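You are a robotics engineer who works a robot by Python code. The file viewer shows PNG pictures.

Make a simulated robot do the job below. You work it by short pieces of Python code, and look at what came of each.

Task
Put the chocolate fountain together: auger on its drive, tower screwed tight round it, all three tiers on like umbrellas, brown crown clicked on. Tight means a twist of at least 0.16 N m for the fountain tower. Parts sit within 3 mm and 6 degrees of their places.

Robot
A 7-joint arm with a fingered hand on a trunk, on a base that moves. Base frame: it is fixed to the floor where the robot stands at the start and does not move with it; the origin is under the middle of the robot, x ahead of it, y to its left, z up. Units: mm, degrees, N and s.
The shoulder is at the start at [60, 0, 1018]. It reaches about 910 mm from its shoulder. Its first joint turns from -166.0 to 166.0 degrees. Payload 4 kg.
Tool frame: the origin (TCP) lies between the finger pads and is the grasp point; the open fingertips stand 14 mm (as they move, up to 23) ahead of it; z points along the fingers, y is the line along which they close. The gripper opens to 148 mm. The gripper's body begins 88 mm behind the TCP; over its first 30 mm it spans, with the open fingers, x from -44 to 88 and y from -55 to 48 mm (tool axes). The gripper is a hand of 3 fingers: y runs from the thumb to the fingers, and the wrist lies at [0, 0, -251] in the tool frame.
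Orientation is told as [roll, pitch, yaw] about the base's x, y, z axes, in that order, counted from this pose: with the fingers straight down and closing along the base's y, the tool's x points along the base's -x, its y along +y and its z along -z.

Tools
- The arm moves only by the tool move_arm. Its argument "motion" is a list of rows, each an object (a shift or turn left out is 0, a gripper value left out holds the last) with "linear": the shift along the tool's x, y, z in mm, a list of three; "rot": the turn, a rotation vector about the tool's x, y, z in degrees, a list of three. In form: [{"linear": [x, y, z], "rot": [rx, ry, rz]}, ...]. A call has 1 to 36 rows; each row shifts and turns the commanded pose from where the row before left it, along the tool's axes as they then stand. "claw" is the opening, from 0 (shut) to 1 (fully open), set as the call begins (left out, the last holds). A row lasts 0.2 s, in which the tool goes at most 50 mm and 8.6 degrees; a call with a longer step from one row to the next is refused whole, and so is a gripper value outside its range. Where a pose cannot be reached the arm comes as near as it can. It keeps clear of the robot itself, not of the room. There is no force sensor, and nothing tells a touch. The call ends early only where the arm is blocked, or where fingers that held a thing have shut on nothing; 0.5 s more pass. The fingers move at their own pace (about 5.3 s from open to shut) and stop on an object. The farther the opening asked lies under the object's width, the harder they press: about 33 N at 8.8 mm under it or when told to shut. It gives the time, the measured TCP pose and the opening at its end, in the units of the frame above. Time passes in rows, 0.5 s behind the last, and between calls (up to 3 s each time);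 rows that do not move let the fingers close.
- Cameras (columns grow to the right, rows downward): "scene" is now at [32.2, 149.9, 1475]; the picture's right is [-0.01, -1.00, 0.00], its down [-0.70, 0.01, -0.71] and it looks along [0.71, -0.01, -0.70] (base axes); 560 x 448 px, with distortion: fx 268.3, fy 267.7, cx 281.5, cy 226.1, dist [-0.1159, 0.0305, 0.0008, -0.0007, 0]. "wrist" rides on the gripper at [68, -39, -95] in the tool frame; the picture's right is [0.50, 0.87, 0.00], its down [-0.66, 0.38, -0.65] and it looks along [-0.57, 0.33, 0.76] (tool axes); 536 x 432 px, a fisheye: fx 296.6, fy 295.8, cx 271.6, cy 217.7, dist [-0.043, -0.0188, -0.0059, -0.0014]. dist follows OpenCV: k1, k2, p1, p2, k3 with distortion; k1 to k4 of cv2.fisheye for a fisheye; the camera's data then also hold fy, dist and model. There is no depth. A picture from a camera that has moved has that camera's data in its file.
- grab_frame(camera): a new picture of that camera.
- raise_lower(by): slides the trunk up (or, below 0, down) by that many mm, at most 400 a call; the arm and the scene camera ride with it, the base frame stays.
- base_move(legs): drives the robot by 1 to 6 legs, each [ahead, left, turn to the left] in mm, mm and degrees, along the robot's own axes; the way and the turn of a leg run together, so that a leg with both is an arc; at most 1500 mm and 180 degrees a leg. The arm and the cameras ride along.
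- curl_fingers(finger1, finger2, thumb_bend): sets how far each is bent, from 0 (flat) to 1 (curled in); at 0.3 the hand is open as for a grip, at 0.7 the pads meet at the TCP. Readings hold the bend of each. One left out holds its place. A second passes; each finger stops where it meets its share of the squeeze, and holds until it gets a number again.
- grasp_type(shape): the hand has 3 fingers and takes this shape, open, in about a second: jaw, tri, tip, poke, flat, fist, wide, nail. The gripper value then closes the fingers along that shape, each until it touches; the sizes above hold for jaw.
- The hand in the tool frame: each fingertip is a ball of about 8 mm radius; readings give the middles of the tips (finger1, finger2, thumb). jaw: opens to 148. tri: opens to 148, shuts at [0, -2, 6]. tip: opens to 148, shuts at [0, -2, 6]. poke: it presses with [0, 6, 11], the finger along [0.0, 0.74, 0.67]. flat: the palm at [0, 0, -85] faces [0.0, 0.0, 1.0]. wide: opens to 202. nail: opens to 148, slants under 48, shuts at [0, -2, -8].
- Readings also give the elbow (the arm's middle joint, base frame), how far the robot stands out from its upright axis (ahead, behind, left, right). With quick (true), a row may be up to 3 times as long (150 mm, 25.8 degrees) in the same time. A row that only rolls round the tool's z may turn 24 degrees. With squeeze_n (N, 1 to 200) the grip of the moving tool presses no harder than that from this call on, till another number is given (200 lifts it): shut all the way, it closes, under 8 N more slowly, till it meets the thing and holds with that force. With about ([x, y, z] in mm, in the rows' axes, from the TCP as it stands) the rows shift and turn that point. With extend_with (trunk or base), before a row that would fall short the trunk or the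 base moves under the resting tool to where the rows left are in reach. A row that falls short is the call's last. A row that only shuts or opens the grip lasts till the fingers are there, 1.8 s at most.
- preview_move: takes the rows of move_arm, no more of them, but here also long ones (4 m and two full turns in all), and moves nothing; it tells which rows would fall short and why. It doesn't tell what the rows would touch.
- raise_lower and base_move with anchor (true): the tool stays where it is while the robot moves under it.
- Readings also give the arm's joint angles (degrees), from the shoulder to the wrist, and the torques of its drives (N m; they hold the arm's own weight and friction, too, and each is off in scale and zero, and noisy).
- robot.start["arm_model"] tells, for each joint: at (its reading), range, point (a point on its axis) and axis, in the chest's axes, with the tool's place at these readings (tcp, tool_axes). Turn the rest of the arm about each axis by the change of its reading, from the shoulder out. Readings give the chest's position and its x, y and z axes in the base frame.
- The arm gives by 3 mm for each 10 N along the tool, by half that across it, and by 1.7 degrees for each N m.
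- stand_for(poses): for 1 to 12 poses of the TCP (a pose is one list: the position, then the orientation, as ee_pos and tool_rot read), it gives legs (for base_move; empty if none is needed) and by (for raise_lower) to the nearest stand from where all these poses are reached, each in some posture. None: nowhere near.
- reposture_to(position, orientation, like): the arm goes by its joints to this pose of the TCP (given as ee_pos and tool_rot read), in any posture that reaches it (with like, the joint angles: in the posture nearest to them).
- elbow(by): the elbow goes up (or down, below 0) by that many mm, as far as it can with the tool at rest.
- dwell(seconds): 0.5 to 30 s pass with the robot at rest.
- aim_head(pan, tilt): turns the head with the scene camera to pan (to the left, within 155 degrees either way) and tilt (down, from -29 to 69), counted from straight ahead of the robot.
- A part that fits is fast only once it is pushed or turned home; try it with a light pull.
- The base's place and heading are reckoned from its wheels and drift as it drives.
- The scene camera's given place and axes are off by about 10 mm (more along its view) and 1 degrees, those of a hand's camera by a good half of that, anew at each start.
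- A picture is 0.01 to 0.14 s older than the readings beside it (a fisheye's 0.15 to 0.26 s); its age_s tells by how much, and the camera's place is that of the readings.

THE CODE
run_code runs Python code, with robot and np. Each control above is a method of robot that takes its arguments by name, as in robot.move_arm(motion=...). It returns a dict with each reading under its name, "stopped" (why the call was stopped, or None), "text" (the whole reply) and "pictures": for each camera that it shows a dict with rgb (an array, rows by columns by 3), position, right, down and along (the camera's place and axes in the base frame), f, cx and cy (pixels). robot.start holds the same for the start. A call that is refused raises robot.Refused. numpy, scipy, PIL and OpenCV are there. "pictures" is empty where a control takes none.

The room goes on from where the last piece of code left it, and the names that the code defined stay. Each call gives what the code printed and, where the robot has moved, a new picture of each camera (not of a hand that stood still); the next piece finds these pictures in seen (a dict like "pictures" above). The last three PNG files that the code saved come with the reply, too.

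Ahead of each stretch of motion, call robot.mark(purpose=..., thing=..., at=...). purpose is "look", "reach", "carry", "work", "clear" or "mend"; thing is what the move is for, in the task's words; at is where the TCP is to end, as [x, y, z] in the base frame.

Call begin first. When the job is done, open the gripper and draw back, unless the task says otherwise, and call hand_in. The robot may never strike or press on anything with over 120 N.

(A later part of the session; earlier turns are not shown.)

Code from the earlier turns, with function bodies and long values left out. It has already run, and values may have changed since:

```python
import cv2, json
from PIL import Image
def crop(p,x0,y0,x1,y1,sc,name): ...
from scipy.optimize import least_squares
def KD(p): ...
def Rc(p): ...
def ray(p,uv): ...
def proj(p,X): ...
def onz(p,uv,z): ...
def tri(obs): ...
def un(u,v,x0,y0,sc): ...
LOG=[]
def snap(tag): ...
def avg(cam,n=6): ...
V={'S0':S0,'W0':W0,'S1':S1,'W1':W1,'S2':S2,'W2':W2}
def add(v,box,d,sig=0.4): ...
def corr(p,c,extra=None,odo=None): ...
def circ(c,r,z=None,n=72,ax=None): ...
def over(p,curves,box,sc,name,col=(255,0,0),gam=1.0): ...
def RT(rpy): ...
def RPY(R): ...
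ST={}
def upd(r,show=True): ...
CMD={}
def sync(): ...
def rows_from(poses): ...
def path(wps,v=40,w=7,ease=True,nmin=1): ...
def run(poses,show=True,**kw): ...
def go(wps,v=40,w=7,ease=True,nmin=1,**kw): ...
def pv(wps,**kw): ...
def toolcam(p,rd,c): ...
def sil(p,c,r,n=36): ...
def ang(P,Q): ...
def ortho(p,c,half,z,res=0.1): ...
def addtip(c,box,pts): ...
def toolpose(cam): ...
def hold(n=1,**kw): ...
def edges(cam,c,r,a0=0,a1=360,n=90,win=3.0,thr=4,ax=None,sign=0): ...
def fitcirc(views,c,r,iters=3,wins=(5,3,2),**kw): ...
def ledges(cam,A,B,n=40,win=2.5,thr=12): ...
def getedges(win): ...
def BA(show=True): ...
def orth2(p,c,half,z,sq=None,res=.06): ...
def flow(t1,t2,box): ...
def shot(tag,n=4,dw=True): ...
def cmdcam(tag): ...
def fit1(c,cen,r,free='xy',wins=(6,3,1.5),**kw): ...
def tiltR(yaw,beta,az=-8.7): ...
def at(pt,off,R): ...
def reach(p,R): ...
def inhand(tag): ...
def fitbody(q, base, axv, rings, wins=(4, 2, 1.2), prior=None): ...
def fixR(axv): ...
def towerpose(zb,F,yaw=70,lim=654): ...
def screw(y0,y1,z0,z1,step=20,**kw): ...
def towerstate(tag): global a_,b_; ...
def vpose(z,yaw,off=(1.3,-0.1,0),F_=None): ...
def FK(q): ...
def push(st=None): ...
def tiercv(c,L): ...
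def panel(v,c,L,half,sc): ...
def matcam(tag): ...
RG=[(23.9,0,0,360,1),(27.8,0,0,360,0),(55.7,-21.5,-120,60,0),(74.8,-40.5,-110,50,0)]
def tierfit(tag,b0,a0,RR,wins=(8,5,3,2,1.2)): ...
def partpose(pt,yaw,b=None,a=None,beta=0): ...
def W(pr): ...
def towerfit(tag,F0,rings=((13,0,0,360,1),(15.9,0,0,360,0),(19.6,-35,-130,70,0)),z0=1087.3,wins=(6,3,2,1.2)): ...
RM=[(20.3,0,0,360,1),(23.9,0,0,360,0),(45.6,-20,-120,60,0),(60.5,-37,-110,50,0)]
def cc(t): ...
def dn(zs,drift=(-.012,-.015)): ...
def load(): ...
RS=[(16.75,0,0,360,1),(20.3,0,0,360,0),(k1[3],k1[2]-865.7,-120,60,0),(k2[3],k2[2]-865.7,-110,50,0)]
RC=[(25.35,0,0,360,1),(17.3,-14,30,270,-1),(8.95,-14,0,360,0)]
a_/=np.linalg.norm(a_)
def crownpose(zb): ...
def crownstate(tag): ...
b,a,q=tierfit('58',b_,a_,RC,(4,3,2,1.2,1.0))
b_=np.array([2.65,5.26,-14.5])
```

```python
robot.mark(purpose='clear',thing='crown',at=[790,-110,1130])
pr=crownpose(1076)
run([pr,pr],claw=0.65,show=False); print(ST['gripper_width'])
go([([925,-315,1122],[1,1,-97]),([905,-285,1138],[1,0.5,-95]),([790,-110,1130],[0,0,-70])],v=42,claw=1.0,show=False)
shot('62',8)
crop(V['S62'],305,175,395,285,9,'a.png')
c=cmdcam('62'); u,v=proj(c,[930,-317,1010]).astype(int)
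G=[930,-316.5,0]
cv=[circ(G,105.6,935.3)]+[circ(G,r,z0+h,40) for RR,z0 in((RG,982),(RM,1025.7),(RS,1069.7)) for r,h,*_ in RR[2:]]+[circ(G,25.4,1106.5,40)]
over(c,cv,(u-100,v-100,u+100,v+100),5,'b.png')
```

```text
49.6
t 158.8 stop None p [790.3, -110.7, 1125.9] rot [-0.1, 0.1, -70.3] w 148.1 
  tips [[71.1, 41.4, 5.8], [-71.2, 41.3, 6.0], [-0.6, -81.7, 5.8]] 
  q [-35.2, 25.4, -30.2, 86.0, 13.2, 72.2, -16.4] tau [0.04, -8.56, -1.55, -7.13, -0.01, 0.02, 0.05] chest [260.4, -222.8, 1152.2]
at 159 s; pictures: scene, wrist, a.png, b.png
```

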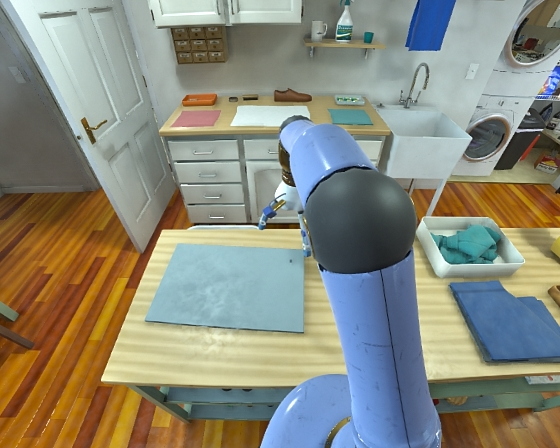

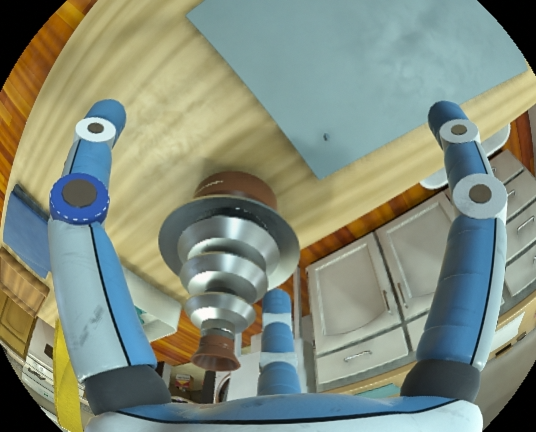

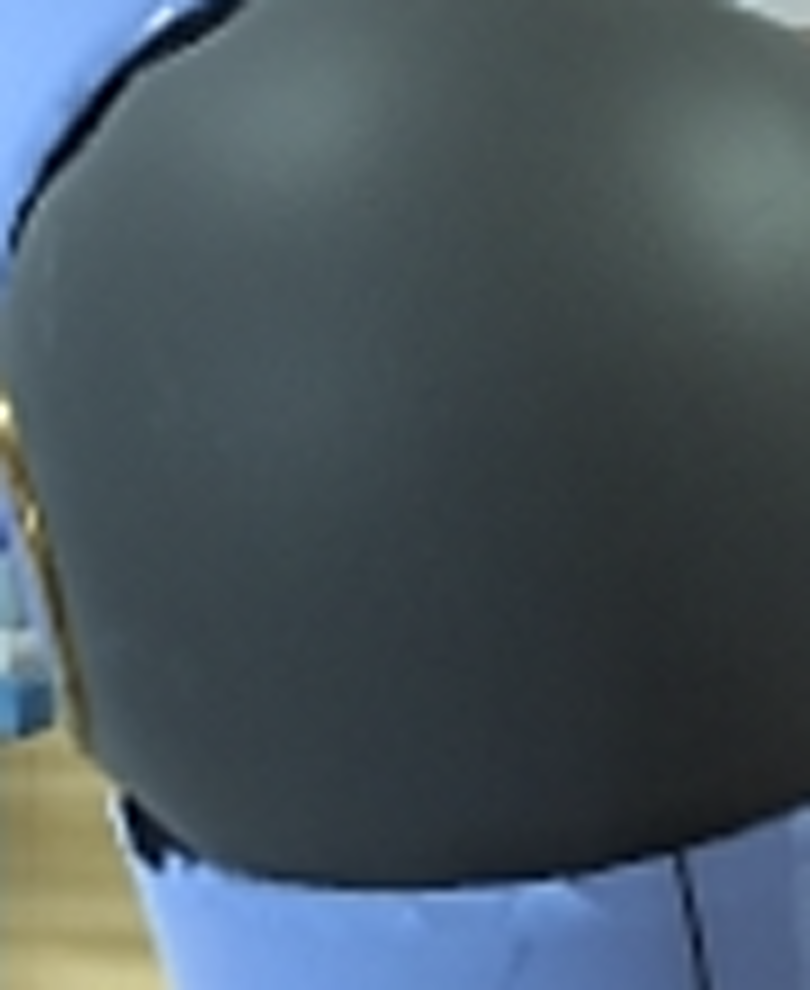

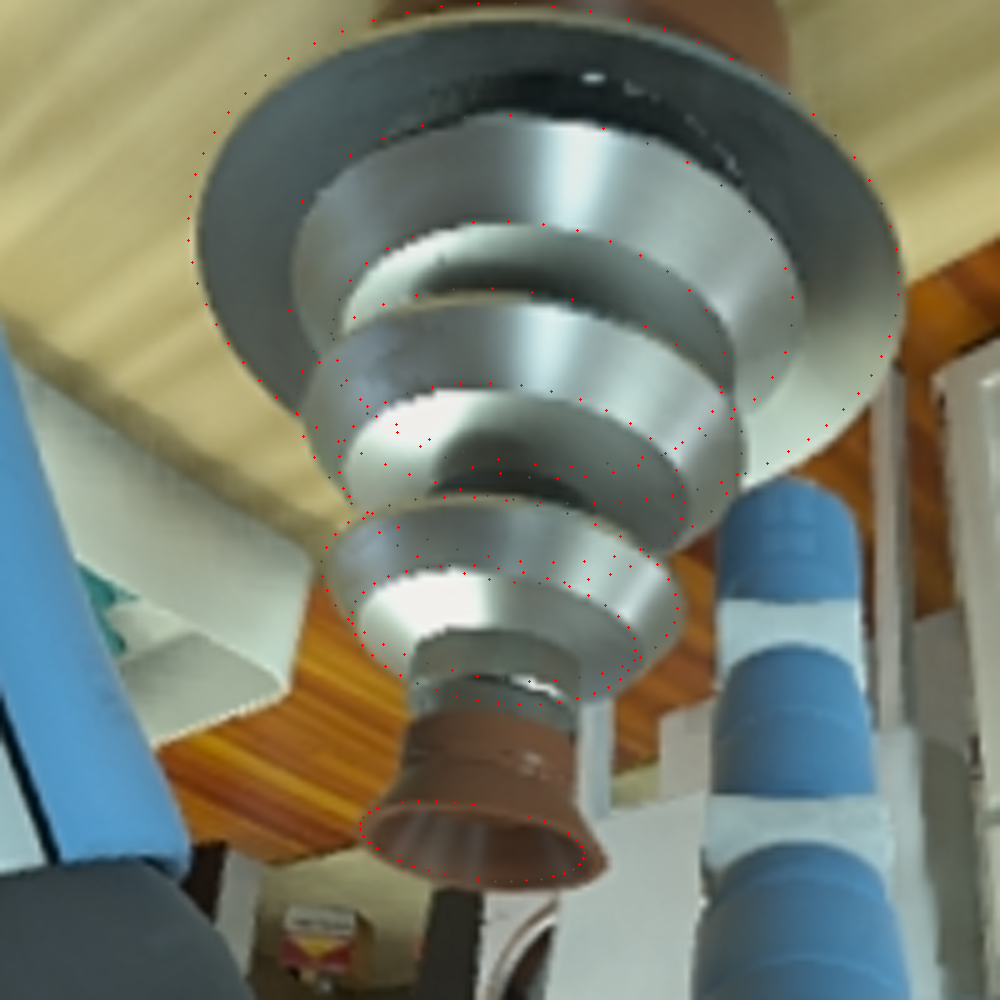

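```python
def fitw(cam,base,rings,wins=(4,2.5,1.5,1.2),tilt=True,xy=None):
    x=np.r_[base,0,0].astype(float); az=np.degrees(np.arctan2(*(cam['position'][:2]-x[:2])[::-1]))
    def geo(x): a=np.array([x[3],x[4],1.]); return x[:3],a/np.linalg.norm(a)
    for w_ in wins:
        b,a=geo(x); E=[edges(cam,b+a*h,r,az+a0,az+a1,n=70,win=w_,ax=a,sign=sg) for r,h,a0,a1,sg in rings]; D=[ray(cam,e) if len(e)>1 else None for e in E]
        def f(x):
            b,a=geo(x); out=[] if tilt else [x[3:]*1e4]
            for (r,h,*_),d in zip(rings,D):
                if d is None: continue
                c_=b+a*h; t=((c_-cam['position'])@a)/(d@a); out.append(np.linalg.norm(cam['position']+d*t[:,None]-c_,axis=1)-r)
            return np.concatenate(out)
        sol=least_squares(f,x,loss='soft_l1',f_scale=.3); x=sol.x
    return x[:3],np.degrees(x[3:]),round(float(np.median(abs(sol.fun))),2)
V['W62']=avg('wrist',12); c=cmdcam('62')
print('bowl',fitw(c,[931,-317,936],[(105.6,0,60,300,0)],tilt=False))
for nm,RR,z0 in(('big',RG,982),('mid',RM,1026),('small',RS,1070)):
    print(nm,fitw(c,[931,-317,z0],[(r,h,-95,95,0) for r,h,*_ in RR[2:]]))
cr=fitw(c,[931.5,-316,1107.5],[(25.35,0,0,360,0),(28.6,-1.2,70,290,0),(19.5,-29.6,-60,60,0)]);print('crown',cr)
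cr=fitw(c,[931.5,-316,1107.5],[(25.35,0,0,360,0),(28.6,-1.2,70,290,0),(19.5,-29.6,-60,60,0)],tilt=False);print('crown',cr)
for tag,b0 in(('57',[1.94,5.25,-13.36]),('58',[1.97,5.57,-14.76]),('60',[2.65,5.26,-14.86]),('61',[2.56,5.09,-14.32]),('62',None)):
    cam=cmdcam(tag); pp,R=toolpose(cam); P=cr[0] if b0 is None else pp+R@np.array(b0); az=np.degrees(np.arctan2(*(cam['position'][:2]-P[:2])[::-1]))
    g=lambda r,dz,w:fit1(cam,P+[0,0,dz],r,'z',a0=az-35,a1=az+35,wins=w)[0][2]
    zs=g(19.5,-29.6,(2,1.2)); zk=g(RS[2][0],-55.5,(3,1.5)); zb=g(20.3,-49,(2.5,1.5))
    print(tag,'sleeve bottom over tier kink',round(zs-zk,2),'over collar base',round(zs-zb,2))
crop(V['W62'],180,295,260,380,11,'a.png')
```

```text
bowl (array([ 934.29, -316.84,  937.74]), array([-0., -0.]), 0.3)
big (array([ 932.12, -314.57,  983.02]), array([-0.64,  0.29]), 0.28)
mid (array([ 932.43, -317.42, 1026.22]), array([-1.46, -0.22]), 0.33)
small (array([ 896.05, -273.59, 1109.92]), array([-22.86,  19.12]), 0.32)
crown (array([ 934.62, -318.95, 1107.1 ]), array([-0.9 ,  1.32]), 0.49)
crown (array([ 932.56, -316.39, 1108.69]), array([-0.,  0.]), 0.45)
57 sleeve bottom over tier kink 24.47 over collar base 20.04
58 sleeve bottom over tier kink 23.51 over collar base 19.38
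60 sleeve bottom over tier kink 22.57 over collar base 19.12
61 sleeve bottom over tier kink 22.53 over collar base 18.97
62 sleeve bottom over tier kink 27.52 over collar base 21.47
at 159 s; pictures: a.png
```

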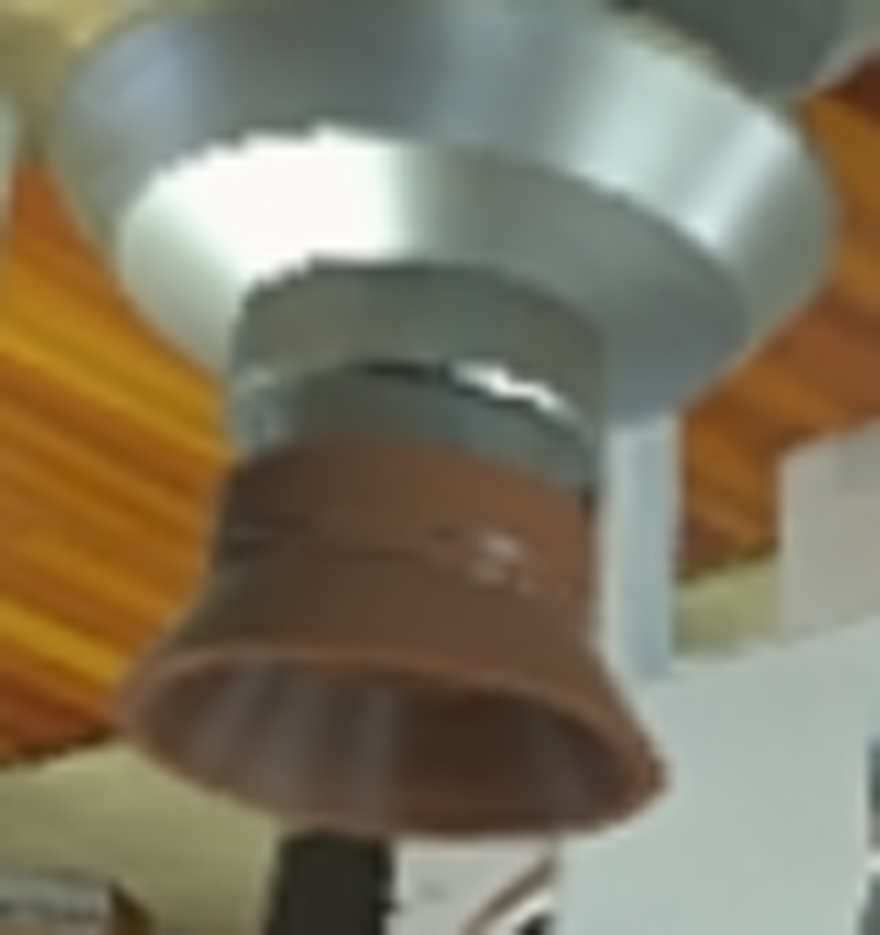

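```python
c53=cmdcam('53'); b53,a53,_=tierfit('53',[0.71,0.26,-0.32],np.array([0,0,-1.]),RS,(3,2,1.2)); pp,R=toolpose(c53)
rm=fit1(c53,[930,-317,935],105.6,'xyz',wins=(4,2,1.5))[0]; print('tier top - bowl rim',(pp+R@b53)[2]-rm[2],'tower top - rim',1086.74-rm[2])
for tag in('60','61'):
    cam=cmdcam(tag); print(tag,fitw(cam,[930,-316.5,1070+2*(tag=='61')],[(RS[2][0],RS[2][1],-85,85,0),(RS[3][0],RS[3][1],-70,70,0),(20.3,-12,-70,70,0)],wins=(3,2,1.2),tilt=False))
U=lambda L:np.array([un(u,v,180,295,11) for u,v in L])
PTS={'collar base':(20.3,U([(255,288),(310,266),(380,260),(450,264),(520,283),(580,320)])),
'collar top':(20.3,U([(290,371),(370,358),(440,361),(500,368),(555,392),(590,430)])),
'sleeve bottom':(19.5,U([(235,465),(290,445),(360,437),(430,441),(500,458),(560,488)])),
'rim out':(28.6,U([(118,708),(150,758),(230,803),(330,827),(440,837),(560,831),(630,815),(666,782)])),
'rim in':(25.35,U([(150,708),(185,675),(290,657),(400,663),(520,688),(600,725),(630,770),(560,810),(440,818),(300,800),(200,765)])),
'kink':(35,U([(118,240),(150,185),(230,145),(330,130),(450,143),(600,185),(710,250),(745,315),(160,325)])),
'skirt':(44.6,U([(52,130),(90,230),(838,220),(800,305),(800,130)]))}
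def ff(x):
    out=[]
    for i,(k,(r,uv)) in enumerate(PTS.items()):
        Q=proj(c,circ([x[0],x[1],x[2+i]],r,n=1500)); out+= [np.linalg.norm(Q-p_,axis=1).min() for p_ in uv]
    return np.array(out)
sol=least_squares(ff,[932,-317,1058,1070,1078,1107,1108,1051,1038],diff_step=None,x_scale=1,method='trf',jac='3-point',loss='soft_l1')
print(sol.x[:2],dict(zip(PTS,sol.x[2:].round(2))),np.mean(sol.fun))
over(c,[circ([*sol.x[:2],sol.x[2+i]],r,n=70) for i,(r,_) in enumerate(PTS.values())],(180,285,260,380),11,'a.png',col=(0,255,0))
```

```text
res [(0.07, 0.07), (-0.07, 0.12), (-0.03, 0.09), (-0.0, 0.19)]
53 in hand [ 0.75  0.26 -0.39] [ 0.37 -0.53] world [ 929.37 -317.3  1069.24] tilt [-0.31  0.34]
tier top - bowl rim 134.81523990270648 tower top - rim 152.317814862663
60 (array([ 929.92, -316.86, 1068.01]), array([-0.,  0.]), 0.16)
61 (array([ 929.81, -316.85, 1069.62]), array([-0.,  0.]), 0.17)
[ 932.49 -316.09] {'collar base': np.float64(1057.98), 'collar top': np.float64(1069.82), 'sleeve bottom': np.float64(1079.18), 'rim out': np.float64(1107.53), 'rim in': np.float64(1106.9), 'kink': np.float64(1051.41), 'skirt': np.float64(1038.98)} 0.29051892878027075
at 159 s; pictures: a.png
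```

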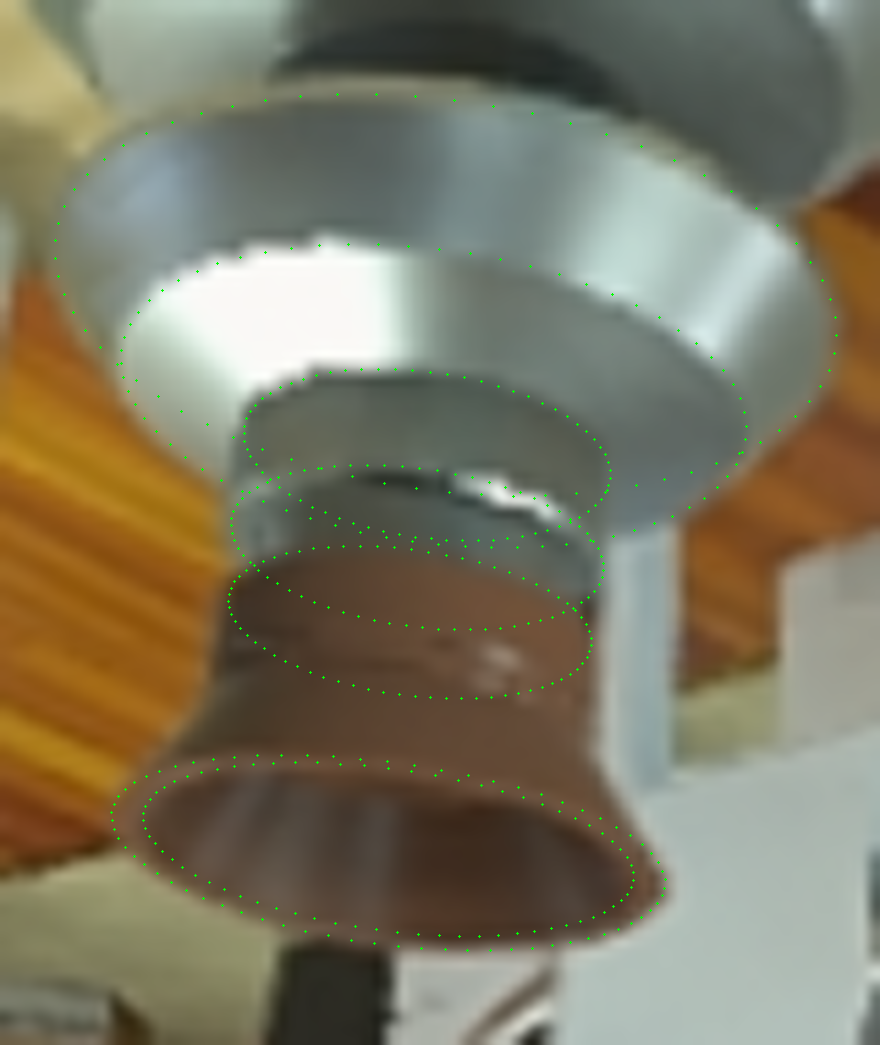

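```python
for l in LOG[-4:]: print(l['time'],l['gripper_width'],l['fingertips'],l['ee_pos'],l['joint torques'])
sv=dict(CMD); CMD['p'],CMD['R']=pr
ps=[pr]+path([([925,-315,1122],[1,1,-97]),([905,-285,1138],[1,0.5,-95]),([790,-110,1130],[0,0,-70])],v=42); CMD.update(sv)
print(len(ps)-1,np.array([q[0] for q in ps[:5]]))
C=pr[0]+pr[1]@np.array([2.65,5.26,-14.86]); rim=circ(C+[0,0,-.5],28.6,n=360)
dirs=np.array([[.866,.5,0],[-.866,.5,0],[0,-1,0]]); r0=np.linalg.norm(np.array(LOG[-3]['fingertips'])[:,:2],axis=1)
for L in(0.04,0.12):
    m=np.full(3,99.)
    for t in np.arange(0,1.1,.01):
        k=max(0,t-.25)/.2;i=int(k);p=ps[i][0]+(ps[i+1][0]-ps[i][0])*(k-i);R=ps[i][1]
        for j in range(3):
            for u in np.linspace(0,18,10):
                P=p+R@(dirs[j]*(r0[j]+14*(t+L)+u*.6)+[0,0,5.5-u*.8]); m[j]=min(m[j],np.linalg.norm(rim-P,axis=1).min()-8)
    print(L,m)
```

```text
155.0 37.2 [[26.2, 15.7, 4.6], [-21.4, 11.0, 3.9], [-0.5, -20.3, 3.5]] [925.5, -317.8, 1091.5] [-0.53, -15.3, -2.55, -8.68, 0.17, -0.32, 0.11]
155.9 49.6 [[30.9, 18.5, 5.9], [-27.7, 13.8, 4.7], [0.3, -28.6, 5.0]] [925.0, -318.8, 1089.7] [-0.2, -12.43, -2.04, -6.73, 0.03, -0.02, 0.07]
158.3 148.1 [[71.1, 41.4, 5.8], [-71.2, 41.3, 6.0], [-0.6, -81.7, 5.8]] [790.4, -110.8, 1125.8] [0.19, -8.71, -1.23, -7.01, 0.09, 0.09, 0.1]
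158.8 148.1 [[71.1, 41.4, 5.8], [-71.2, 41.3, 6.0], [-0.6, -81.7, 5.8]] [790.3, -110.7, 1125.9] [0.04, -8.56, -1.55, -7.13, -0.01, 0.02, 0.05]
9 [[ 924.39 -317.42 1092.3 ]
 [ 924.85 -317.02 1105.65]
 [ 921.61 -309.1  1129.29]
 [ 899.89 -277.3  1138.  ]
 [ 877.77 -243.87 1137.88]]
0.04 [ 3.76 -0.97  4.96]
0.12 [4.81 0.12 6.05]
at 159 s; pictures: none, as the robot has not moved
```

```python
c46=cmdcam('46'); uv=un(421,456,200,110,5)
for z in(1075,1076,1077,1078): print(z,onz(c46,uv,z),'tower axis [930.47,-316.19], top 1087.3')
print('base shift px',flow('S3','S50',(324,258,364,276)))
A=V['S3']['rgb'][195:340,135:395];B=V['S50']['rgb'][195:340,135:395]
Image.fromarray(cv2.resize(np.vstack([A,B]),None,fx=3.5,fy=3.5,interpolation=cv2.INTER_CUBIC)).save('a.png')
```

```text
1075 [ 931.98 -319.03 1075.  ] tower axis [930.47,-316.19], top 1087.3
1076 [ 931.64 -318.36 1076.  ] tower axis [930.47,-316.19], top 1087.3
1077 [ 931.3 -317.7 1077. ] tower axis [930.47,-316.19], top 1087.3
1078 [ 930.96 -317.03 1078.  ] tower axis [930.47,-316.19], top 1087.3
base shift px [0.25 0.35]
at 159 s; pictures: a.png
```

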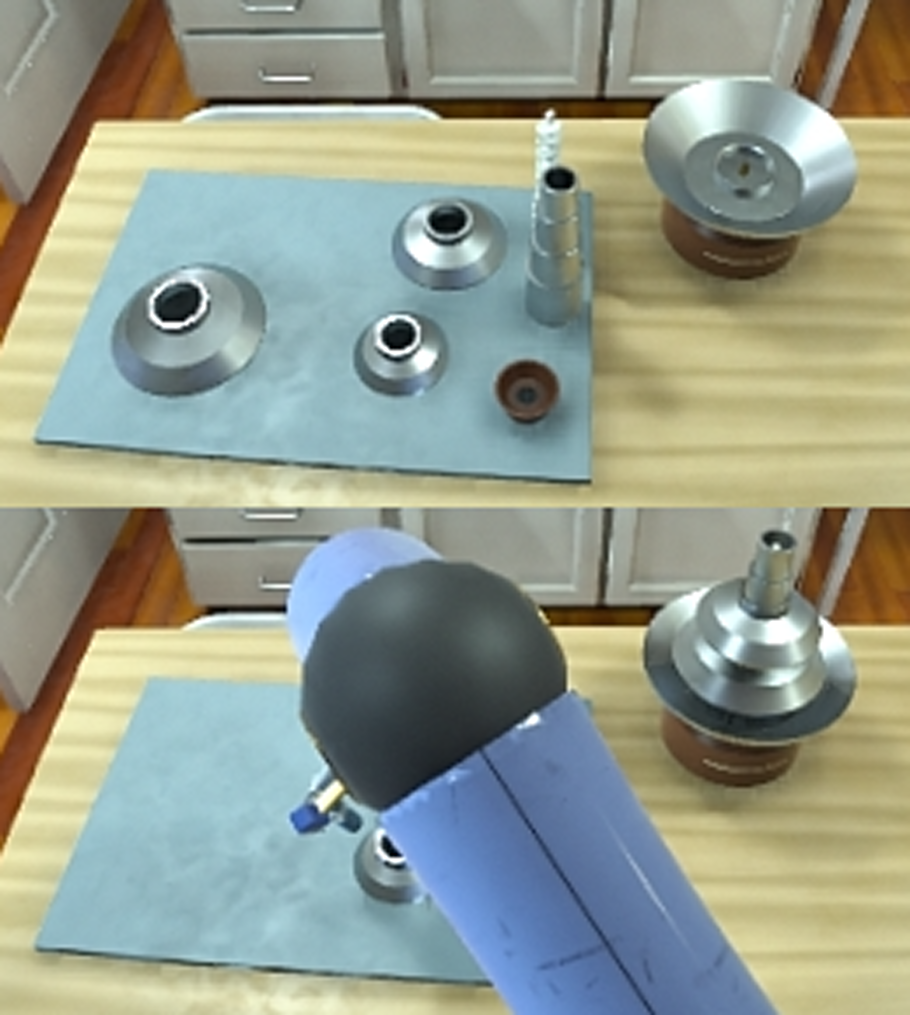

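Request:
hand_in()

```text
Handed in.
```

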